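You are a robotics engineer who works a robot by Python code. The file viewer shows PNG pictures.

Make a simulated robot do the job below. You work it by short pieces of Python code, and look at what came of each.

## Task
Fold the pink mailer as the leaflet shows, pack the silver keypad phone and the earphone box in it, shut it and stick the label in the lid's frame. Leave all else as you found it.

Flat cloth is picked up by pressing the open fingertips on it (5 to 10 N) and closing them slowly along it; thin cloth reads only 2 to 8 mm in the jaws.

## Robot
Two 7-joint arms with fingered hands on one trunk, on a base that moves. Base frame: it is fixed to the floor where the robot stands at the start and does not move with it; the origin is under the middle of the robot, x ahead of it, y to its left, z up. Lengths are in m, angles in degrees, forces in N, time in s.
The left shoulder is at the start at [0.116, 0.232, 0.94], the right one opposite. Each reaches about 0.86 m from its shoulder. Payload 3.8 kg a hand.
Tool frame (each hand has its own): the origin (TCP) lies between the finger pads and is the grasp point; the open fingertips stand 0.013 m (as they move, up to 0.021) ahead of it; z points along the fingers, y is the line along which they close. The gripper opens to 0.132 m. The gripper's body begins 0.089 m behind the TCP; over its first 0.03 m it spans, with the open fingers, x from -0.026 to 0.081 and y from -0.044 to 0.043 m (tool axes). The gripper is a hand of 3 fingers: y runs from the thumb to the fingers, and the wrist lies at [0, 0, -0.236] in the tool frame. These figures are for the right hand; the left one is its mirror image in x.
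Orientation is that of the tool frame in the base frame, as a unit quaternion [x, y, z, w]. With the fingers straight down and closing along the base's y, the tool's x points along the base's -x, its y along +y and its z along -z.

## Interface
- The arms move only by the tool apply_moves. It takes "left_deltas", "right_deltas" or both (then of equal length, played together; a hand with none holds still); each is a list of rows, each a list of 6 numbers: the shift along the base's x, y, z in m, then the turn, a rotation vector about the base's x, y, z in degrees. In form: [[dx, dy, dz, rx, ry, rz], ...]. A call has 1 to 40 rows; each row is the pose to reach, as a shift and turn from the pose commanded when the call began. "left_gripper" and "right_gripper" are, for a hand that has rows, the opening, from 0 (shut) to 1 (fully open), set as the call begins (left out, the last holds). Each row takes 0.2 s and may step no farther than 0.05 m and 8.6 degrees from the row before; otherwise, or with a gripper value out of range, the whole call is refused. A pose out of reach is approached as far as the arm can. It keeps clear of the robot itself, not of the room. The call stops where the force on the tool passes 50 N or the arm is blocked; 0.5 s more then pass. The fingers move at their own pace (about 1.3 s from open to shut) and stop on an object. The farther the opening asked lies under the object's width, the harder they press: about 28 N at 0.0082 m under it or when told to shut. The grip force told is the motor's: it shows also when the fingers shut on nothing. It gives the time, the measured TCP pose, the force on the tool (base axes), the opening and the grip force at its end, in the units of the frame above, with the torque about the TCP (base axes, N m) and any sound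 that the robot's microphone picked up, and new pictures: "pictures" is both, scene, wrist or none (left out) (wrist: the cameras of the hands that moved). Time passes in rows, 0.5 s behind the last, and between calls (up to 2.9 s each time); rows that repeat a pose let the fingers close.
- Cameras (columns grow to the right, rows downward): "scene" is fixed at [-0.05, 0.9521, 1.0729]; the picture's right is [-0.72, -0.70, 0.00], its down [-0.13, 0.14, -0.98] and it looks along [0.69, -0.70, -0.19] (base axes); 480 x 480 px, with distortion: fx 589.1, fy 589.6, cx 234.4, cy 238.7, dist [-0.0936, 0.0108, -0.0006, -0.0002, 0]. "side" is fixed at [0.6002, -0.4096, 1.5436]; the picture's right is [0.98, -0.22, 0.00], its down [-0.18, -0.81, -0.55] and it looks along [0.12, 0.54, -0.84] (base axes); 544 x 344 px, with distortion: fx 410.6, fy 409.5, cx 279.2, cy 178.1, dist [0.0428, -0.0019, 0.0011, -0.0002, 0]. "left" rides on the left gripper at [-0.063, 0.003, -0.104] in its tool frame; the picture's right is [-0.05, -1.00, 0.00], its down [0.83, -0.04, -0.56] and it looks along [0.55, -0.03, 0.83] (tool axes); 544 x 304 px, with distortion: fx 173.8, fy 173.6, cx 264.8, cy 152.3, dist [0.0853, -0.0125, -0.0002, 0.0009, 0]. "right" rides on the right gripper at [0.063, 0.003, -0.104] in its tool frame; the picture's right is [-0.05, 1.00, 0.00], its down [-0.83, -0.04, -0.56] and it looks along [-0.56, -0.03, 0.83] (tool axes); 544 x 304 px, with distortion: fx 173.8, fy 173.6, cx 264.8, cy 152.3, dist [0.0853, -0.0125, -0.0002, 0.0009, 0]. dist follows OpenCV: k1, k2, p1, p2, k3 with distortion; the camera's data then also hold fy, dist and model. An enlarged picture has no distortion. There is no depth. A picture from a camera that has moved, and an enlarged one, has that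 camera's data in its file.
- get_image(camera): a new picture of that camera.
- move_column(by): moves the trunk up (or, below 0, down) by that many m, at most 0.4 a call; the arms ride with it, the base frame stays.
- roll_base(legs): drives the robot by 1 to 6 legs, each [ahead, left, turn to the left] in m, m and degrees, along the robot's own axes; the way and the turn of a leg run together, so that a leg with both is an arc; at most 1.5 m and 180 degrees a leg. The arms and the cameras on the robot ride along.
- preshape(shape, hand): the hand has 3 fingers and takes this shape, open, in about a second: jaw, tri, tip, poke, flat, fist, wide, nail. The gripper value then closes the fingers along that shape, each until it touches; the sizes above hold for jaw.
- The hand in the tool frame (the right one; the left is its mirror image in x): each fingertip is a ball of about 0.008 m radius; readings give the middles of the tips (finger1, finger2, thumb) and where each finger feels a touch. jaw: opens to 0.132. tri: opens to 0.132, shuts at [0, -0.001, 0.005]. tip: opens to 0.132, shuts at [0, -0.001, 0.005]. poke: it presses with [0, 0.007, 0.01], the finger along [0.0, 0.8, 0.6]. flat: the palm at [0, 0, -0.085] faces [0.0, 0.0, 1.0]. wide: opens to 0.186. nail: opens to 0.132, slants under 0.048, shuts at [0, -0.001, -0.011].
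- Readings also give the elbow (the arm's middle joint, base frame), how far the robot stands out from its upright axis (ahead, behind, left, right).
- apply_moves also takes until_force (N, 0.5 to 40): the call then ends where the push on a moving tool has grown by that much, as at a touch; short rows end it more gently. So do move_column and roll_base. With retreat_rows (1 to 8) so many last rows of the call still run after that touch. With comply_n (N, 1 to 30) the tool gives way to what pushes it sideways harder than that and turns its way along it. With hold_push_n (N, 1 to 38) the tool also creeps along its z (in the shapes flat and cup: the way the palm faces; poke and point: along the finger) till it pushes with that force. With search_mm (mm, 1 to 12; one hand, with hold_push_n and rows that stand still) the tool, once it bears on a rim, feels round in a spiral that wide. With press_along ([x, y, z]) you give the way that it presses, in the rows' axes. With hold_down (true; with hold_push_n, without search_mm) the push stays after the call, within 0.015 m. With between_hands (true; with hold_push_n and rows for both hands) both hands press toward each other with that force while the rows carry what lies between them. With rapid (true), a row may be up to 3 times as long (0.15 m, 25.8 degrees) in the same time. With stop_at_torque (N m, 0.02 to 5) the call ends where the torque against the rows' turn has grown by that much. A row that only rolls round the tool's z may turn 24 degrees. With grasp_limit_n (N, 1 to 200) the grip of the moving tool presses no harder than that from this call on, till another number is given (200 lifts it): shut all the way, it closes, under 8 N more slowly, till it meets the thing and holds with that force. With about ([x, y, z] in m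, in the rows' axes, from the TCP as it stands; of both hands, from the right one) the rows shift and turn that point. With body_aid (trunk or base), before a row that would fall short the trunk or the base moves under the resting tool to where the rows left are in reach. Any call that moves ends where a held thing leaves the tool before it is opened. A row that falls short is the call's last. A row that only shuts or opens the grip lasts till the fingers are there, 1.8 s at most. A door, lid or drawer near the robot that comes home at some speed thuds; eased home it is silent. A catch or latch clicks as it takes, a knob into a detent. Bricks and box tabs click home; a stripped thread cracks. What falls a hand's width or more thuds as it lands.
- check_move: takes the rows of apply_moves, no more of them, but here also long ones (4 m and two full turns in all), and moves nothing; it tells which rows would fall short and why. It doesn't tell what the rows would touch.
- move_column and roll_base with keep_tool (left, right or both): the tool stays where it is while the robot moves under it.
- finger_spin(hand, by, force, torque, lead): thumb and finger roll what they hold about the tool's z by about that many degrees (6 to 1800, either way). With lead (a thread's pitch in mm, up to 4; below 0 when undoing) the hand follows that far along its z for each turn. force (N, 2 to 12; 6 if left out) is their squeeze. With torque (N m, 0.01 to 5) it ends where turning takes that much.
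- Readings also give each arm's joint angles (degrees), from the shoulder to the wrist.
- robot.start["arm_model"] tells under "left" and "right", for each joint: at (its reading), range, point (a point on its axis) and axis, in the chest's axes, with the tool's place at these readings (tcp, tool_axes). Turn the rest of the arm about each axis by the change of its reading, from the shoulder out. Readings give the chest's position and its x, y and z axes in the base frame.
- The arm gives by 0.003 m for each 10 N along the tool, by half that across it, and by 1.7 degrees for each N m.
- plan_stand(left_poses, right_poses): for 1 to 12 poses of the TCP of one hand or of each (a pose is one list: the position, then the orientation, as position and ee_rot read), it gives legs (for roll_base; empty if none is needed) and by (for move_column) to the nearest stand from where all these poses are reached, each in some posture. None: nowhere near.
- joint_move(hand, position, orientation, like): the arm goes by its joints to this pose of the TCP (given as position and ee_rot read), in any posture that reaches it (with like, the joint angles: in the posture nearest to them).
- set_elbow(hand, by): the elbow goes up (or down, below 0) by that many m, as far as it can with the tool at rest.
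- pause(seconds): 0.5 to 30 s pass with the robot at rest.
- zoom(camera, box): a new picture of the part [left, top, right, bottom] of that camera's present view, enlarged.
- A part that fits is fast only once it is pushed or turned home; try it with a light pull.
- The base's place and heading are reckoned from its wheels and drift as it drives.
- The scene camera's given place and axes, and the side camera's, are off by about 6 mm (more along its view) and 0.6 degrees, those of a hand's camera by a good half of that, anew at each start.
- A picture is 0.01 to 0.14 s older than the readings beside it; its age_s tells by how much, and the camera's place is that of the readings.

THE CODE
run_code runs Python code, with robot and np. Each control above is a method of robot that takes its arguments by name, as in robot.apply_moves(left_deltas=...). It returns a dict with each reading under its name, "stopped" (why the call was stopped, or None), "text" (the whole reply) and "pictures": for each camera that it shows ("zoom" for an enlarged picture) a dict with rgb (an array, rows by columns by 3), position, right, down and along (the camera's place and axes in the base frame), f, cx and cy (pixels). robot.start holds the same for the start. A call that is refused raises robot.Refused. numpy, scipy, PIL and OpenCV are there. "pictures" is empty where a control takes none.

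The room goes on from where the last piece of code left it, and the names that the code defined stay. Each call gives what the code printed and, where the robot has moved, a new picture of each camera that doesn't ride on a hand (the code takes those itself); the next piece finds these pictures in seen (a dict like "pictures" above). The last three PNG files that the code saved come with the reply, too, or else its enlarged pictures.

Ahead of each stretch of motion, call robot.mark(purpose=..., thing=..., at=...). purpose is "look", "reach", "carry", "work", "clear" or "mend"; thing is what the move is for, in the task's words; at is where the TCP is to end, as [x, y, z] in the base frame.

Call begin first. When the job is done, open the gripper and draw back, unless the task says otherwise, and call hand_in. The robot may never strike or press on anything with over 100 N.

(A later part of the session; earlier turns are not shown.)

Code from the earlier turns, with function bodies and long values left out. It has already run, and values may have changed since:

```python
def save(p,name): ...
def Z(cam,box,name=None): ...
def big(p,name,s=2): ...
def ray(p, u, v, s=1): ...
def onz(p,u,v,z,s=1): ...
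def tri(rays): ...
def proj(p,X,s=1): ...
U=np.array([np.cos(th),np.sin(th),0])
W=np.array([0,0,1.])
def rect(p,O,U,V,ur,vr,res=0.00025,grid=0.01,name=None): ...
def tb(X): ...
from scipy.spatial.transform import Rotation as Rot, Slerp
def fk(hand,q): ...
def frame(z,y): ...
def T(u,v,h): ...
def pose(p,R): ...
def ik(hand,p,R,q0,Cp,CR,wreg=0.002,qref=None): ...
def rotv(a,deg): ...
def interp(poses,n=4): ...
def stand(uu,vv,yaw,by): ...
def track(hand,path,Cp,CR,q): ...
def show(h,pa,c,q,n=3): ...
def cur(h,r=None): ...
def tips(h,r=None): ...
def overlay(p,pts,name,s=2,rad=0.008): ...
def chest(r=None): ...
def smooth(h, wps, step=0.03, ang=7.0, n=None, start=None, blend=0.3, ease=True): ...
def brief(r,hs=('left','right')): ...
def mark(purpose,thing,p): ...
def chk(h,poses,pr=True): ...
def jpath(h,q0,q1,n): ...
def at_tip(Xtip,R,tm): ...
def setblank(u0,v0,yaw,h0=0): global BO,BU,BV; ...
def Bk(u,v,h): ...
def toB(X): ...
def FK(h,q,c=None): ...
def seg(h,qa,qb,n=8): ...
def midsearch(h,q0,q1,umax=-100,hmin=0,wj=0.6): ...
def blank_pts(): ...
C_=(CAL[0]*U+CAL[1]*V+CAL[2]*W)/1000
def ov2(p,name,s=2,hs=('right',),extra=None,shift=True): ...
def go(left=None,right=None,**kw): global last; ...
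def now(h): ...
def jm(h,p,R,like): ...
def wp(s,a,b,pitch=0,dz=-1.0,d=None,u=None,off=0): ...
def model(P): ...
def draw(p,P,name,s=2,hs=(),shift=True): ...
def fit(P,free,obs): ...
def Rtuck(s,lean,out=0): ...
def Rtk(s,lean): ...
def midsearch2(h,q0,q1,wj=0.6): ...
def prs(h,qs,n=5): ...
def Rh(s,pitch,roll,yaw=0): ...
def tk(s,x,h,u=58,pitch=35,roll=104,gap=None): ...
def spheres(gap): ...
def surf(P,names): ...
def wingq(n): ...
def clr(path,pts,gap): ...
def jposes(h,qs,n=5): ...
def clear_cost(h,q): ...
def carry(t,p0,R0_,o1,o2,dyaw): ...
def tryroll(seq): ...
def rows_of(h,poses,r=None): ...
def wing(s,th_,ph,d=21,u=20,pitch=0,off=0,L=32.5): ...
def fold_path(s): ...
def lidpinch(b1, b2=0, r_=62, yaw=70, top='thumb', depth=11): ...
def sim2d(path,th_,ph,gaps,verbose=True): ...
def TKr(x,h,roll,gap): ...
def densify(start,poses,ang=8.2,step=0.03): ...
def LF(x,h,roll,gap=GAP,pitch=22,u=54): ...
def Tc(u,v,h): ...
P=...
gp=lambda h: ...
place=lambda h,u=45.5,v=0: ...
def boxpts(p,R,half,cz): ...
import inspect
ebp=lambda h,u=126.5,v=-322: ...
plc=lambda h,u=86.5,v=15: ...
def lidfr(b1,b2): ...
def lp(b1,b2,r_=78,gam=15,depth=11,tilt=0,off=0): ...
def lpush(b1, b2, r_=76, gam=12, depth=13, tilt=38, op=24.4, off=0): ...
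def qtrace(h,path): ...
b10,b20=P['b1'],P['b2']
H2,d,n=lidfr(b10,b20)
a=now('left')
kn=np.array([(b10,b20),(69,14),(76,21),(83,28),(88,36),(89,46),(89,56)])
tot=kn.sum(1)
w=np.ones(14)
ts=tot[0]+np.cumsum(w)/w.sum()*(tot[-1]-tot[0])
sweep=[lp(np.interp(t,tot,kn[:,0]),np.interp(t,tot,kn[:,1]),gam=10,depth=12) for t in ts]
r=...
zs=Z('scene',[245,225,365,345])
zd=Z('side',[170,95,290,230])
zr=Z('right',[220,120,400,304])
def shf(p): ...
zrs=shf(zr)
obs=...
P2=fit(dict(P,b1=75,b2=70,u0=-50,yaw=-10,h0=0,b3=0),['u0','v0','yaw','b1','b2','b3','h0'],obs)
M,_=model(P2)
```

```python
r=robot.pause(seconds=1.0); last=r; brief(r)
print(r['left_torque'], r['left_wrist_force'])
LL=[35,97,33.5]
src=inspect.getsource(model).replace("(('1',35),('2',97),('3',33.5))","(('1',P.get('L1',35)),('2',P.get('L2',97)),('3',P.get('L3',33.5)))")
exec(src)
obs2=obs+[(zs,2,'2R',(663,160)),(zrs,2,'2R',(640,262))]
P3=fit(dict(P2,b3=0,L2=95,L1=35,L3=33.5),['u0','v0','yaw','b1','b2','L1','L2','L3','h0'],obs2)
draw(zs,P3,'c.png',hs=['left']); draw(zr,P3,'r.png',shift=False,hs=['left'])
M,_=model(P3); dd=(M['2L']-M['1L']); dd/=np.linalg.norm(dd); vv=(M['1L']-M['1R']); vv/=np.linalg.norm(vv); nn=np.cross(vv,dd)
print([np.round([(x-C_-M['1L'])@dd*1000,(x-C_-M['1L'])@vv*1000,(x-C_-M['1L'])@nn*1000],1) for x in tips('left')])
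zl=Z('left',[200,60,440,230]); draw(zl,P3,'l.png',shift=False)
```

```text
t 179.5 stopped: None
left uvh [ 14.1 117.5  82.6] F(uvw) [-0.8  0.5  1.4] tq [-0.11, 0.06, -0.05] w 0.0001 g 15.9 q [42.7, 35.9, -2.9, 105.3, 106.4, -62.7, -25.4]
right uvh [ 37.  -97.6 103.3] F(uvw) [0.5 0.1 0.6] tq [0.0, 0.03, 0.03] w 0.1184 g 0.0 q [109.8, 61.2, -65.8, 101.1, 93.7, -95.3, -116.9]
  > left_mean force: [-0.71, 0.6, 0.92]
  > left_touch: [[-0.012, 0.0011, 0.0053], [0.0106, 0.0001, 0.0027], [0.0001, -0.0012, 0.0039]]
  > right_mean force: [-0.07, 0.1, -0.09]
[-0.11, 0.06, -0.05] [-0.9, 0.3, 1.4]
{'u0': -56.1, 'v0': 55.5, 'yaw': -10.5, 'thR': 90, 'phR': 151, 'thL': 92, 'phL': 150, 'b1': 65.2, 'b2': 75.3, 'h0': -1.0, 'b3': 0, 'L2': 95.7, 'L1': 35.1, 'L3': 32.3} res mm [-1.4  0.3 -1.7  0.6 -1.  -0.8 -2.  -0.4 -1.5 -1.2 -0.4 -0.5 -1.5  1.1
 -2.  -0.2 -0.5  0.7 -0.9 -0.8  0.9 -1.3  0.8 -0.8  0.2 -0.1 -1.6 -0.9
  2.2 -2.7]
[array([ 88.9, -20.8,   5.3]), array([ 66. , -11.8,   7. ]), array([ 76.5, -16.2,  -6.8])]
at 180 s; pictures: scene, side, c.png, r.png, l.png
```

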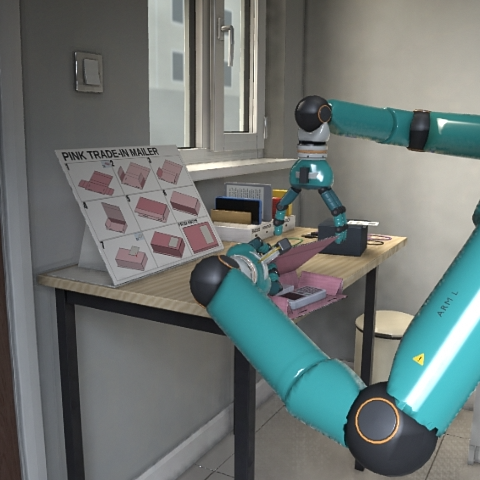

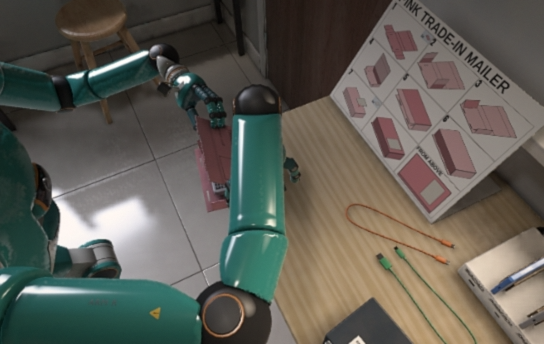

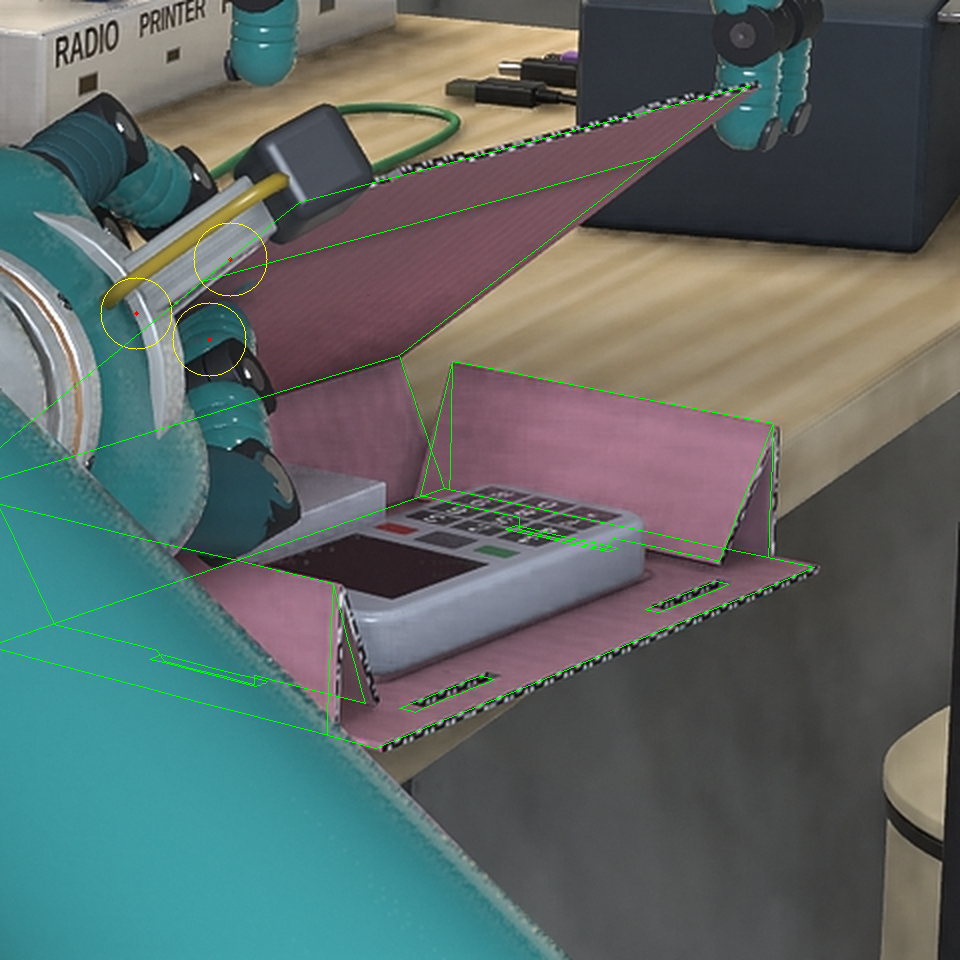

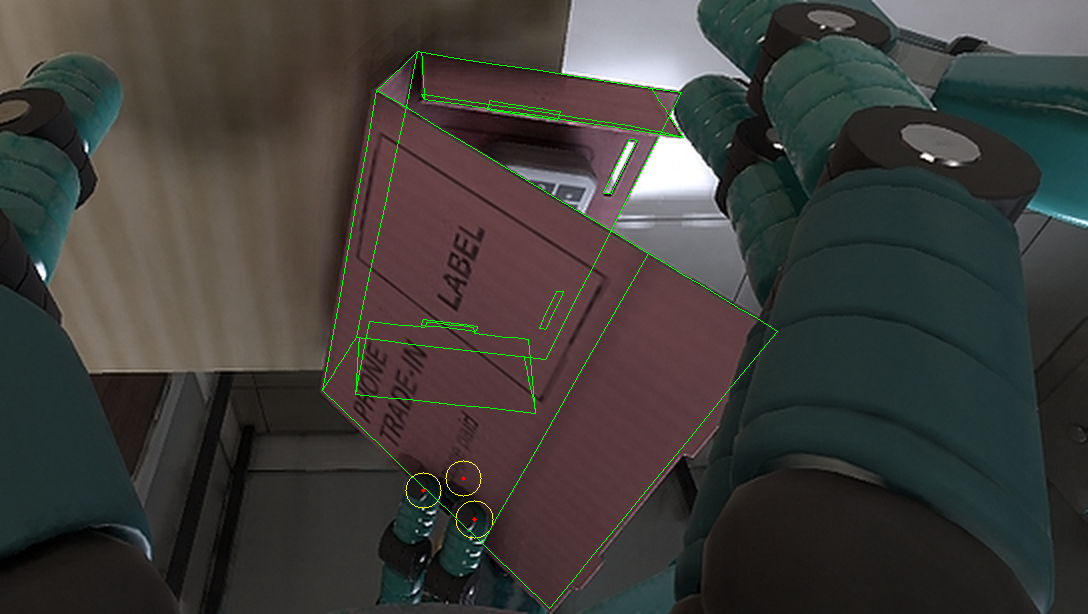

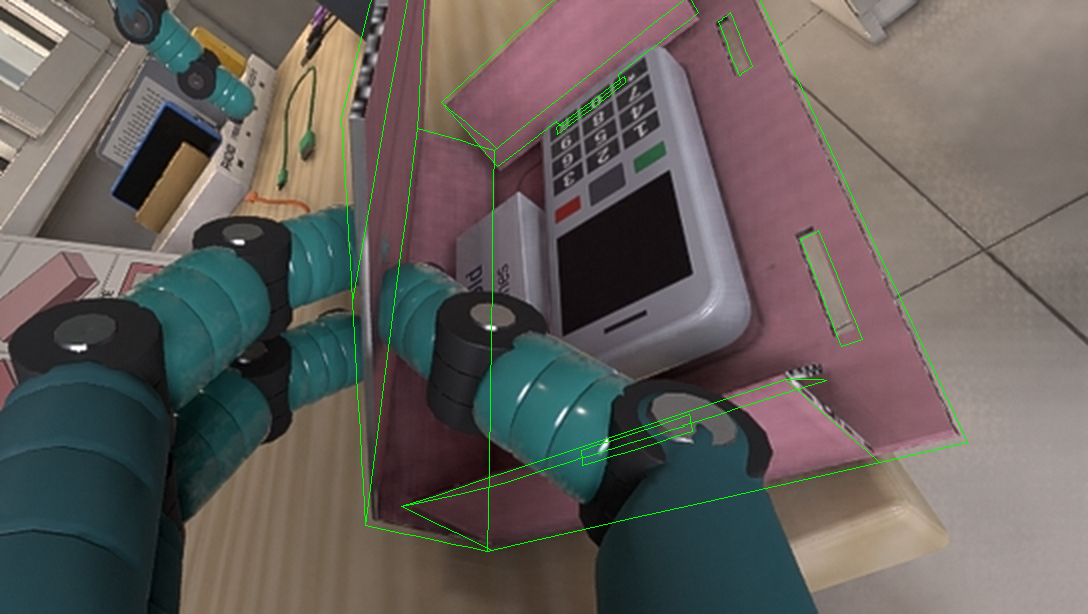

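```python
P=dict(P3); P['h0']=0
setblank(P['u0'],P['v0'],P['yaw'])
print(toB(now('left')[0]),toB(now('right')[0]))
def rtilt(Fb,tilt=35,op=118.4):
    # left-most finger's centre at blank point Fb; hand leans to the right, fingers in front
    z=-W*np.cos(np.radians(tilt))+BV*np.sin(np.radians(tilt)); R=frame(z,-BU)
    return Bk(*Fb)-R@np.array([-0.012,(op/2+7.8)/1000,0.005]),R
print(last['right_fingertips'])
pre=rtilt((-8,-87.5,26))
app=smooth('right',[(Bk(85,-135,75),rtilt((0,0,0),18)[1]),rtilt((-10,-105,33)),pre],start=now('right'),step=0.025,ang=6)
print(len(app)); chk('right',app)
for p,R in app: print([toB(p+R@np.array(t)).round(0) for t in last['right_fingertips']])
# rigid slide
Lp,LR=now('left'); piv=Lp.copy()
dyaw=11.5; du=0.031
def mv(pose,t):
    Q=rotv(W,dyaw*t); return piv+Q@(pose[0]-piv)+U*du*t,Q@pose[1]
touch=rtilt((4.8,-87.5,26))
print('new origin',tb(mv((Bk(0,0,0)-C_,np.eye(3)),1)[0]))
chk('right',app+[touch]+[mv(touch,t) for t in (0.3,0.6,1)]); chk('left',[mv((Lp,LR),t) for t in (0.3,0.6,1)])
Cp,CR=chest(); qtrace('right',[app[3],pre,mv(touch,1)])
```

```text
[61.3266 77.6802 80.8372] [ 122.2167 -132.463   100.    ]
[[0.0121, 0.0668, 0.0055], [-0.0124, 0.0668, 0.0057], [0.0007, -0.0697, 0.0042]]
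9
every row is in reach
[array([  54., -157.,   91.]), array([  49., -133.,   91.]), array([ 186., -120.,   93.])]
[array([  43., -154.,   83.]), array([  40., -130.,   86.]), array([ 177., -124.,   87.])]
[array([  33., -150.,   76.]), array([  31., -126.,   80.]), array([ 168., -128.,   80.])]
[array([  22., -146.,   69.]), array([  22., -123.,   75.]), array([ 159., -132.,   73.])]
[array([  12., -141.,   56.]), array([  12., -118.,   65.]), array([ 149., -130.,   61.])]
[array([   3., -134.,   40.]), array([   3., -112.,   51.]), array([ 140., -124.,   47.])]
[array([  -6., -127.,   25.]), array([  -6., -106.,   38.]), array([ 130., -118.,   32.])]
[array([  -9., -115.,   15.]), array([ -9., -94.,  29.]), array([ 128., -106.,   22.])]
[array([  -8., -107.,   12.]), array([ -8., -87.,  26.]), array([129., -98.,  19.])]
new origin [-10.8842  42.4548   0.    ]
every row is in reach
every row is in reach
[  89. -135.   77.] [ 104.   74.  -68.  114.   98.  -74. -107.] 0.0 0.0
[  59. -100.   23.] [  80.   75.  -55.  121.   91.  -54. -109.] 0.0 0.0
[138. -89.  23.] [  81.   61.  -47.   95.  100.  -70. -136.] 0.0 0.0
at 180 s; pictures: scene, side
```

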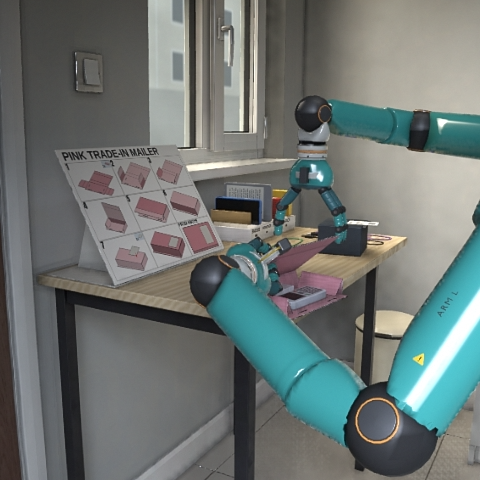

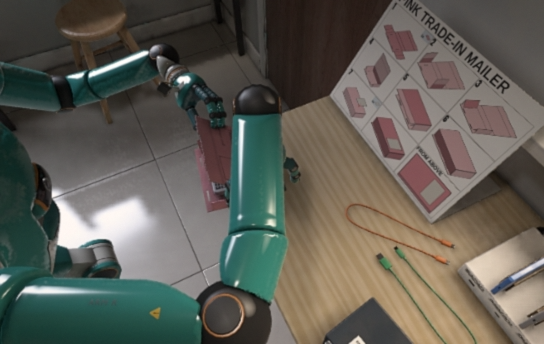

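```python
mark('mend','pink mailer',pre[0])
r=go(right=app,pictures='wrist')
print([toB(x).round(1) for x in tips('right')])
draw(r['pictures']['right'],P,'r.png',shift=False)
zs=Z('scene',[265,235,365,335]); draw(zs,P,'c.png',hs=['right'])
zd=Z('side',[170,95,290,230]); draw(zd,P,'a.png',hs=['right'])
```

```text
t 181.7 stopped: None
left uvh [ 14.1 117.3  82.5] F(uvw) [-0.2  1.1  0.1] tq [-0.06, 0.02, -0.04] w 0.0001 g 15.9 q [42.5, 35.7, -3.1, 105.1, 106.4, -62.7, -25.7]
right uvh [-20.6 -55.4  25.4] F(uvw) [0.2 0.1 0.4] tq [-0.01, -0.02, -0.04] w 0.1184 g 0.1 q [82.6, 75.8, -58.9, 121.0, 91.6, -51.4, -108.3]
  > left_touch: [[-0.0126, 0.0015, 0.0038], [0.0114, 0.0002, 0.0043], [-0.0006, -0.0014, 0.0038]]
  > right joints allow a turn about the tool's z of: [280.0, -60.0]
[array([  -9.4, -107.6,   12. ]), array([ -9.4, -87.4,  25.8]), array([126.2, -98.9,  20.8])]
at 182 s; pictures: scene, side, r.png, c.png, a.png
```

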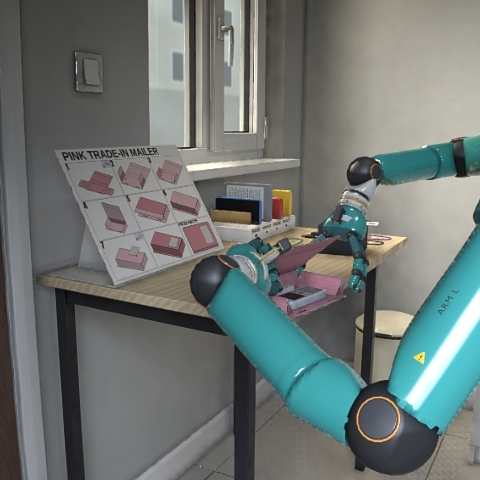

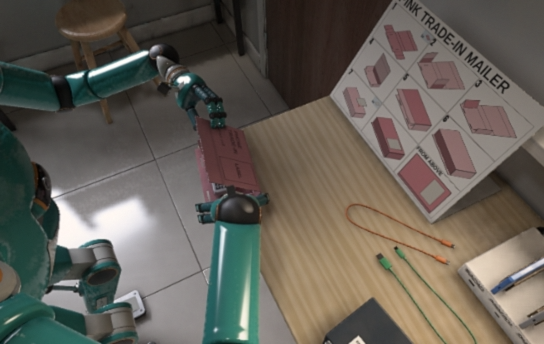

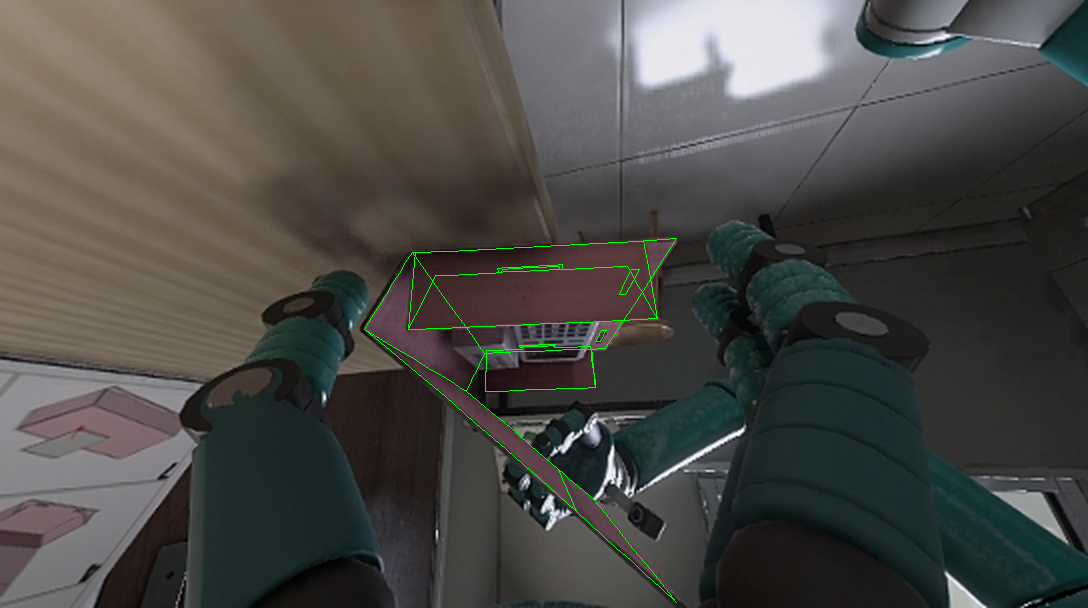

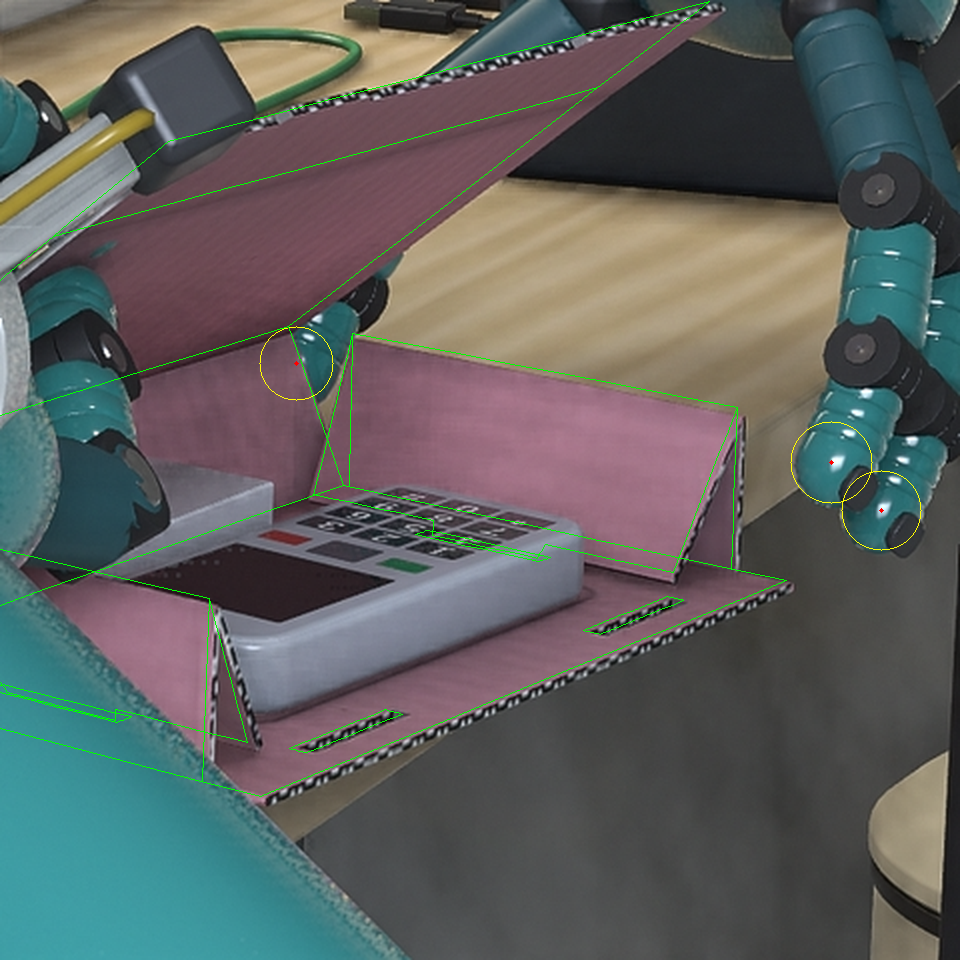

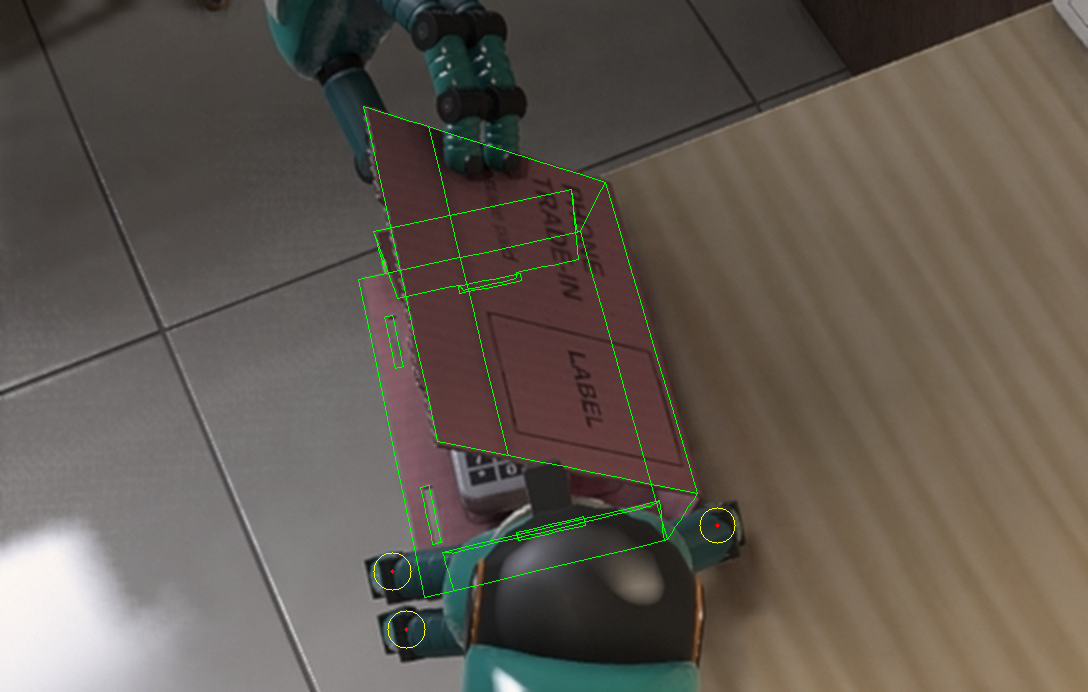

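```python
Lp,LR=now('left'); piv=Lp.copy()
touch=rtilt((5.8,-87.3,26))
ts=[0.04,0.12,0.23,0.36,0.5,0.64,0.77,0.88,0.96,1.0]
rp=[rtilt((-2,-87.4,26)),rtilt((3,-87.3,26)),touch]+[mv(touch,t) for t in ts]
lp_=[(Lp,LR)]*3+[mv((Lp,LR),t) for t in ts]
mark('mend','pink mailer',rp[-1][0])
r=go(left=lp_,right=rp,pictures='wrist')
o=tb(mv((Bk(0,0,0)-C_,np.eye(3)),1)[0])
Pn=dict(P,u0=o[0],v0=o[1],yaw=P['yaw']+dyaw)
pr=r['pictures']['right']; draw(pr,Pn,'r.png',shift=False)
zs=Z('scene',[230,225,340,335]); draw(zs,Pn,'c.png',hs=['right'])
zd=Z('side',[170,85,300,220]); draw(zd,Pn,'a.png',hs=['right','left'])
```

```text
t 184.6 stopped: None
left uvh [ 44.5 116.8  81.9] F(uvw) [-1.  -0.3  0.4] tq [-0.04, 0.05, -0.02] w 0.0001 g 15.7 q [41.2, 35.4, -4.3, 109.0, 96.5, -51.1, -17.6]
right uvh [ 59.4 -57.3  26.2] F(uvw) [1.6 0.6 0.9] tq [-0.03, 0.02, -0.01] w 0.1185 g 0.1 q [88.1, 65.1, -57.8, 95.4, 105.7, -63.1, -137.3]
  > left_touch: [[-0.0116, 0.0011, 0.005], [0.0108, -0.0003, 0.0034], [0.0005, -0.0019, 0.0043]]
  > left joints allow a turn about the tool's z of: [150.0, -230.0]
  > right joints allow a turn about the tool's z of: [340.0, -30.0]
at 185 s; pictures: scene, side, r.png, c.png, a.png
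```

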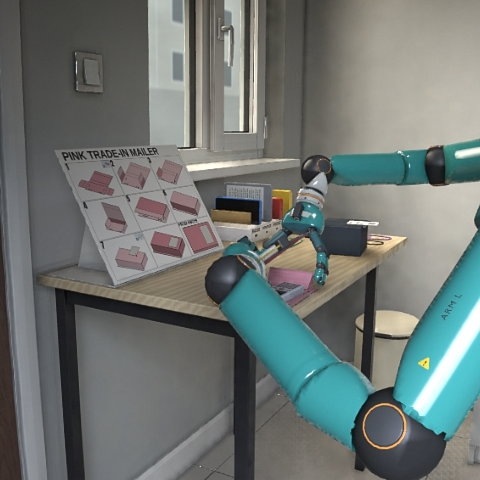

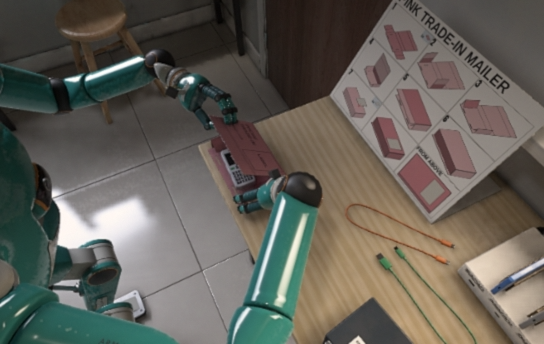

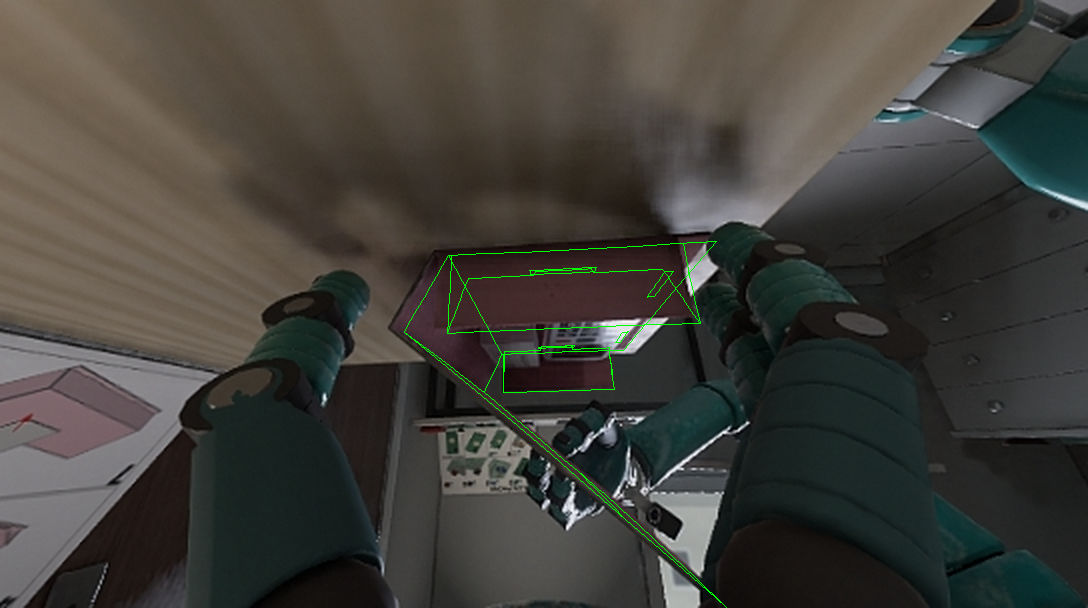

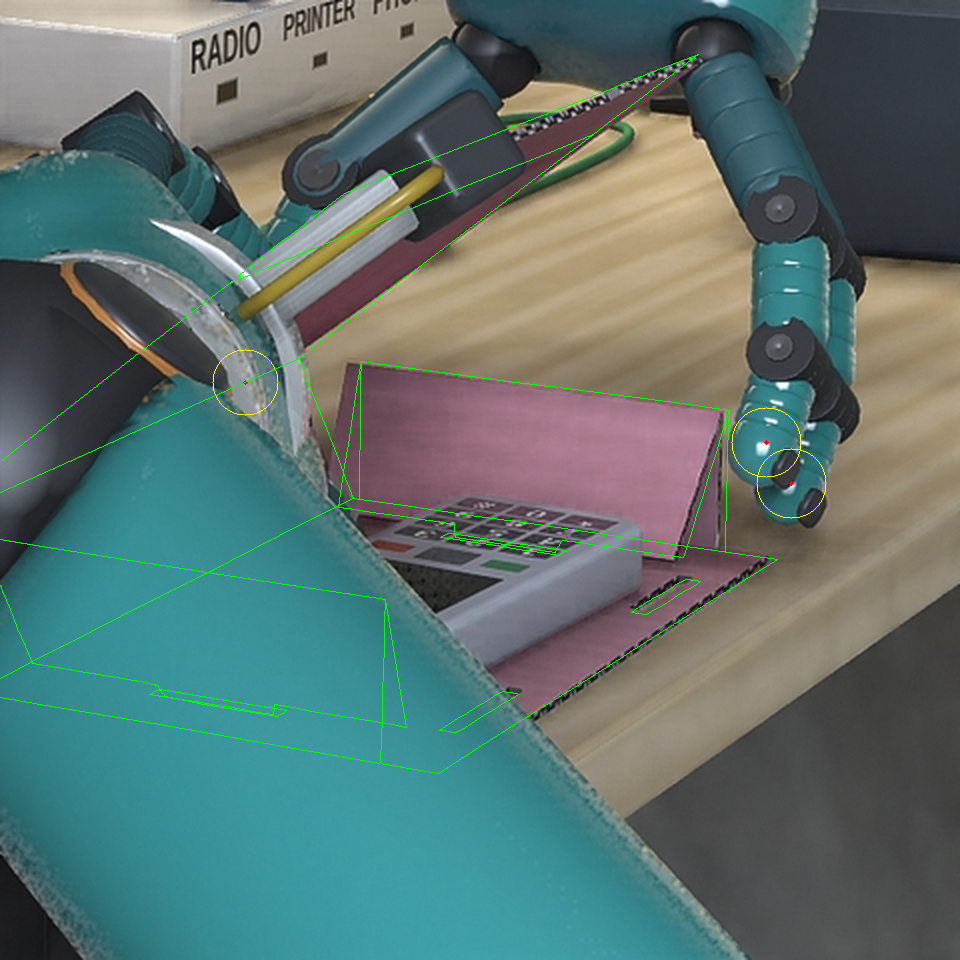

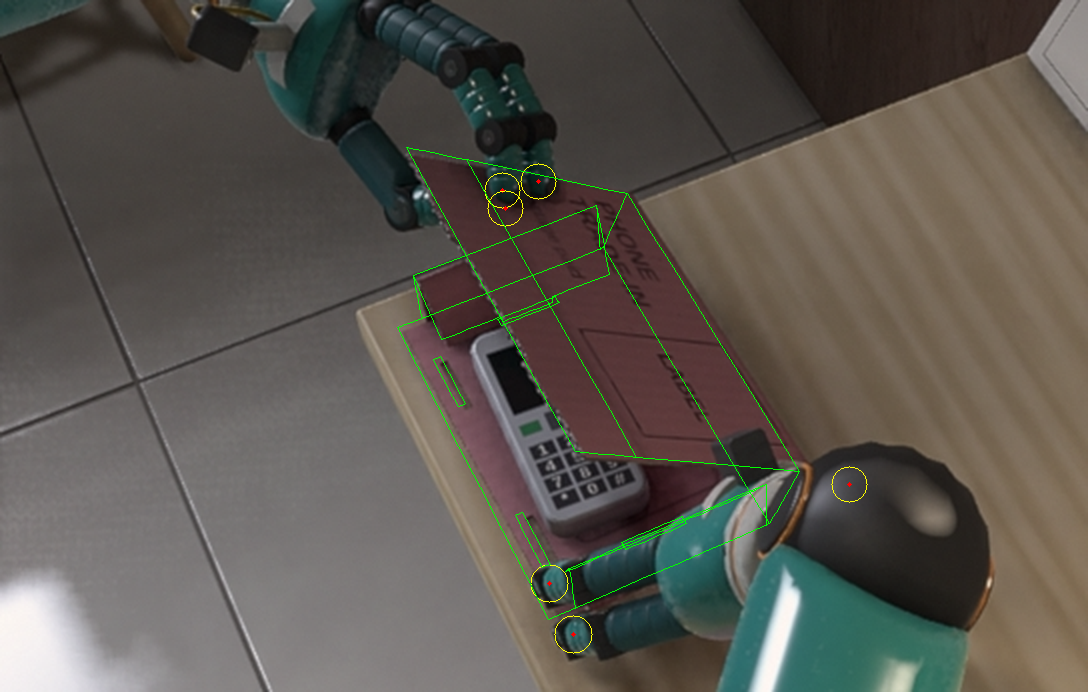

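```python
zd=Z('side',[195,110,295,215]); big(zd,'a.png',2)
zr=Z('right',[185,105,375,215]); big(zr,'r.png',2)
zs=Z('scene',[250,228,330,312]); big(zs,'c.png',2)
```

```text
at 185 s; pictures: a.png, r.png, c.png
```

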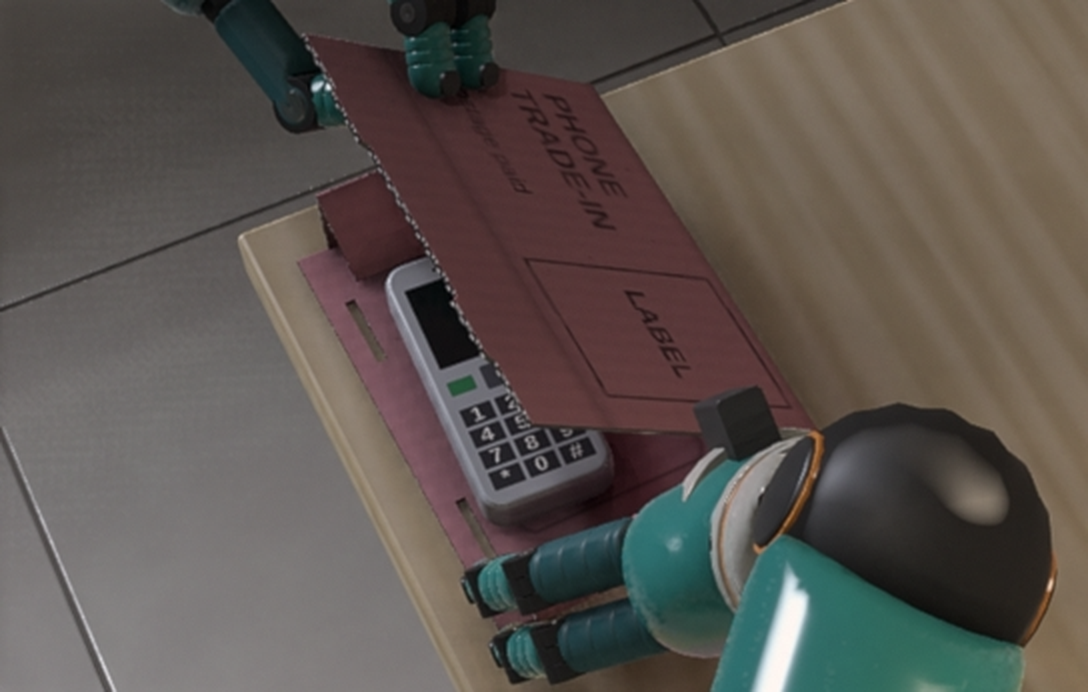

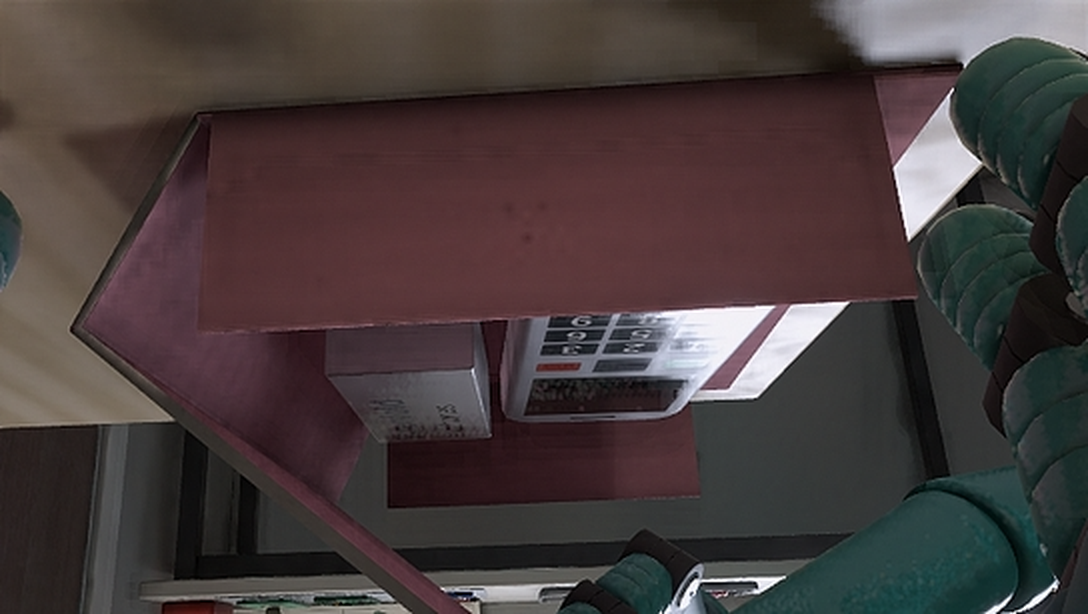

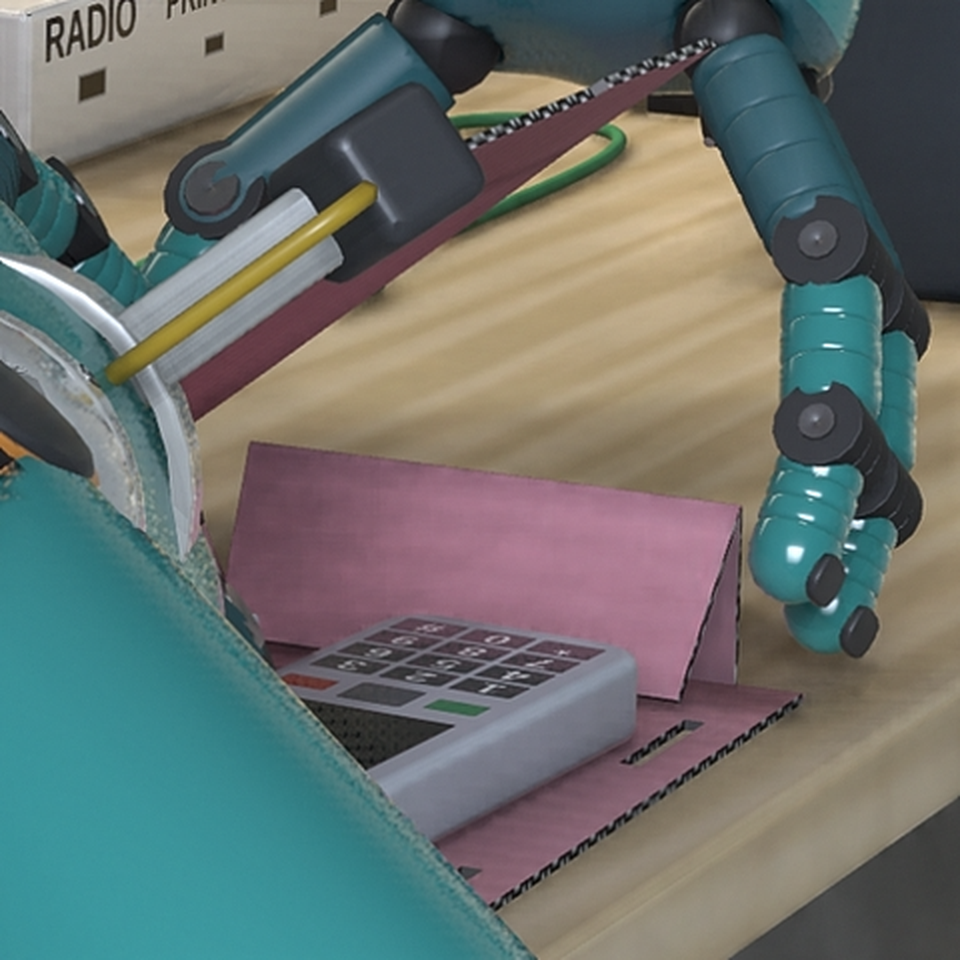

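```python
zrs=shf(zr)
obs=[(zs,2,'FR',(803,694)),(zs,2,'3R',(716,41)),(zs,2,'Rr0',(742,506)),(zs,2,'Rr1',(251,442)),
     (zd,2,'FL',(299,261)),(zd,2,'3L',(305,35)),(zd,2,'3R',(529,426)),(zd,2,'1L',(594,86)),(zd,2,'Lr0',(318,196)),
     (zrs,2,'BR',(202,116)),(zrs,2,'1R',(78,331)),(zrs,2,'Rr0',(916,297)),(zrs,2,'Rr1',(198,331)),(zrs,2,'Lr0',(701,496)),(zrs,2,'Lr1',(388,507))]
P4=fit(dict(Pn),['u0','v0','yaw','b1','b2','h0'],obs)
P=dict(P4); h0fit=P['h0']; P['h0']=0; setblank(P['u0'],P['v0'],P['yaw'])
# side view: plane v=-88.8, axes h (up) and u
rect(zr,Bk(0,-88.8,0),W,BU,(-0.01,0.06),(-0.01,0.135),res=0.000125,grid=0.005,name='r.png')
H2,d,n=lidfr(P['b1'],P['b2'])
print([( round((x-H2)@d*1000,1), round((x-H2)@BV*1000,1), round((x-H2)@n*1000,1)) for x in tips('left')])
print([toB(x).round(1) for x in tips('right')])
pL,RL=now('left'); print([np.round([RL[:,i]@d,RL[:,i]@BV,RL[:,i]@n],2) for i in range(3)])
M,_=model(P4); o1=M['1R']; dd=M['2R']-M['1R']; dd/=np.linalg.norm(dd)
rect(zd,o1+n*0.0016+BV*0.088,-dd,BV,(-0.135,0.005),(-0.095,0.095),res=0.0002,name='a.png')
```

```text
{'u0': -8.5, 'v0': 38.8, 'yaw': 1.7, 'thR': 90, 'phR': 151, 'thL': 92, 'phL': 150, 'b1': 65.4, 'b2': 76.1, 'h0': -0.6, 'b3': 0, 'L2': 95.7, 'L1': 35.1, 'L3': 32.3} res mm [-0.   0.1 -1.5  0.6 -0.4 -1.2  0.9 -0.8 -0.7  1.   0.1  0.6  0.2  0.
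 -1.4  0.9 -0.2  0.2  0.7 -0.2  0.5  0.1 -0.1  0.6  0.4  0.4 -1.7 -0.2
 -1.3  0. ]
[(np.float64(89.3), np.float64(69.4), np.float64(4.2)), (np.float64(65.9), np.float64(77.5), np.float64(6.1)), (np.float64(76.9), np.float64(74.3), np.float64(-9.1))]
[array([   0.6, -102.7,   12.7]), array([ -0.3, -83.5,  26.9]), array([136.3, -95.8,  21.7])]
[array([-0.94,  0.34,  0.03]), array([0.07, 0.12, 0.99]), array([-0.33, -0.93,  0.14])]
at 185 s; pictures: r.png, a.png
```

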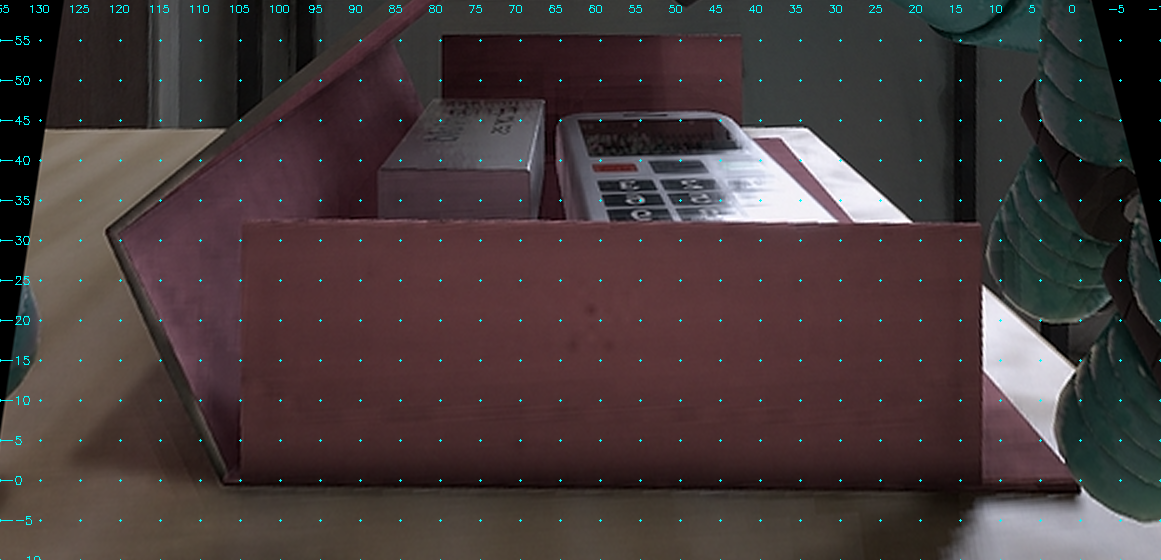

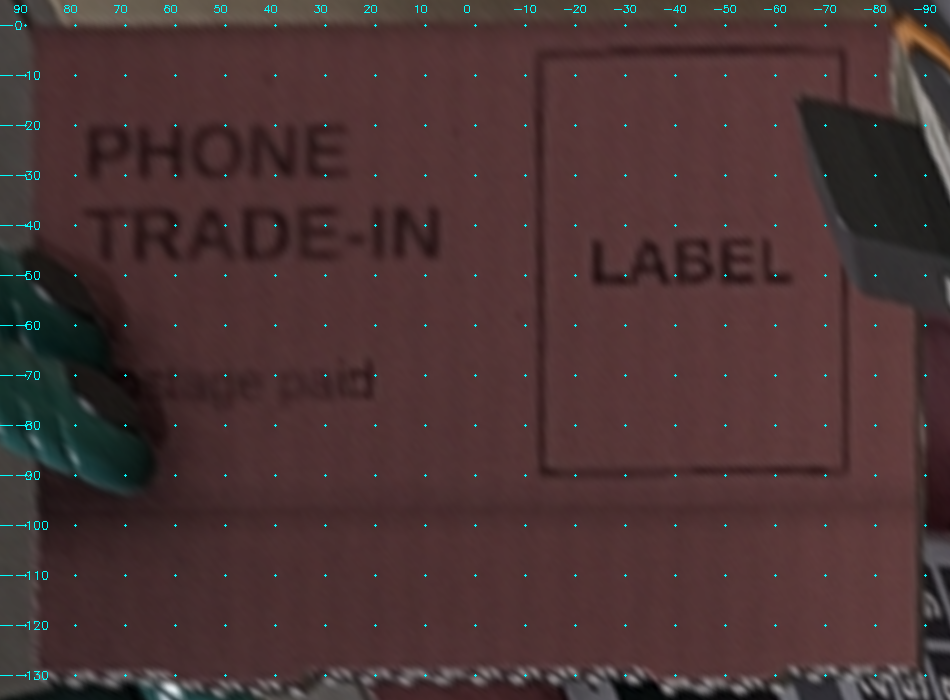

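```python
b1,b2=P['b1'],P['b2']
LP=lambda a,b,off=-1.8,r_=73,**k: lpush(a,b,r_=r_,gam=12,depth=13,off=off,**k)
s0=now('left')
# blend from the pinch to the tilted push, fingers staying on the lid
t1=LP(b1,b2)
def ftip(pose,op): return pose[0]+pose[1]@np.array([0,(op/2+7.8)/1000,0.005])
F0=ftip(s0,0.1); F1=ftip(t1,24.4)
sl=Slerp([0,1],Rot.from_matrix([s0[1],t1[1]]))
tr=[]
for i,t in enumerate([0.06,0.2,0.36,0.52,0.68,0.84,1.0]):
    op=min(24.4,24.4*(i+1)/2.5); R=sl(t).as_matrix(); F=F0+(F1-F0)*t
    tr.append((F-R@np.array([0,(op/2+7.8)/1000,0.005]),R))
dn=[LP(b1+(88-b1)*t,b2+(81-b2)*t) for t in (0.12,0.27,0.43,0.59,0.74,0.87,0.96,1.0)]
lpth=densify(s0,tr+dn)
print(len(lpth)); t=chk('left',lpth)
for i,(p,R) in enumerate(lpth):
    op=min(24.4,24.4*(i+1)/2.5); print(toB(ftip((p,R),op)).round(0),toB(p+R@np.array([0,-(op/2+8.5)/1000,0.004])).round(0))
rs=now('right'); r1=(rs[0]+BU*0.003-BV*0.004,rs[1])
rp=interp([rs,r1],3)
if 'every' in t:
    mark('work','lid of the pink mailer',lpth[-1][0])
    r=go(left=lpth,right=rp,left_gripper=0.19,pictures='wrist')
    Pn=dict(P,b1=88,b2=81)
    zr=Z('right',[185,105,385,225]); draw(zr,Pn,'r.png',shift=False)
    draw(r['pictures']['left'],Pn,'l.png',shift=False)
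    zd=Z('side',[185,100,295,215]); draw(zd,Pn,'a.png',hs=['left'])
```

```text
15
every row is in reach
[67. 76. 87.] [51. 75. 65.]
[67. 76. 86.] [46. 78. 57.]
[67. 76. 86.] [43. 83. 54.]
[67. 76. 85.] [44. 88. 54.]
[68. 75. 84.] [45. 93. 55.]
[68. 75. 84.] [46. 97. 57.]
[68. 75. 83.] [ 49. 101.  59.]
[64. 75. 81.] [ 46. 101.  55.]
[59. 75. 78.] [ 42. 101.  51.]
[53. 75. 74.] [ 39. 101.  46.]
[48. 75. 69.] [ 36. 101.  40.]
[44. 75. 65.] [ 34. 101.  35.]
[40. 75. 61.] [ 32. 101.  30.]
[38. 75. 58.] [ 31. 101.  27.]
[37. 75. 57.] [ 31. 101.  26.]
t 188.0 stopped: None
left uvh [ 19.9 127.5  45.4] F(uvw) [0.4 0.4 1.2] tq [-0.04, 0.01, 0.0] w 0.0242 g 0.0 q [57.6, 49.5, -16.9, 109.3, 87.3, -73.2, -31.1]
right uvh [ 63.2 -62.3  25.8] F(uvw) [ 0.1  0.3 -1.2] tq [0.01, -0.03, 0.0] w 0.1185 g 0.1 q [87.8, 65.3, -57.5, 94.7, 106.1, -63.4, -138.4]
  > left_touch: [[-0.0135, 0.0168, 0.0109], -, [-0.0009, -0.0178, 0.011]]
  > left joints allow a turn about the tool's z of: [140.0, -200.0]
  > right joints allow a turn about the tool's z of: [340.0, -30.0]
at 188 s; pictures: scene, side, r.png, l.png, a.png
```

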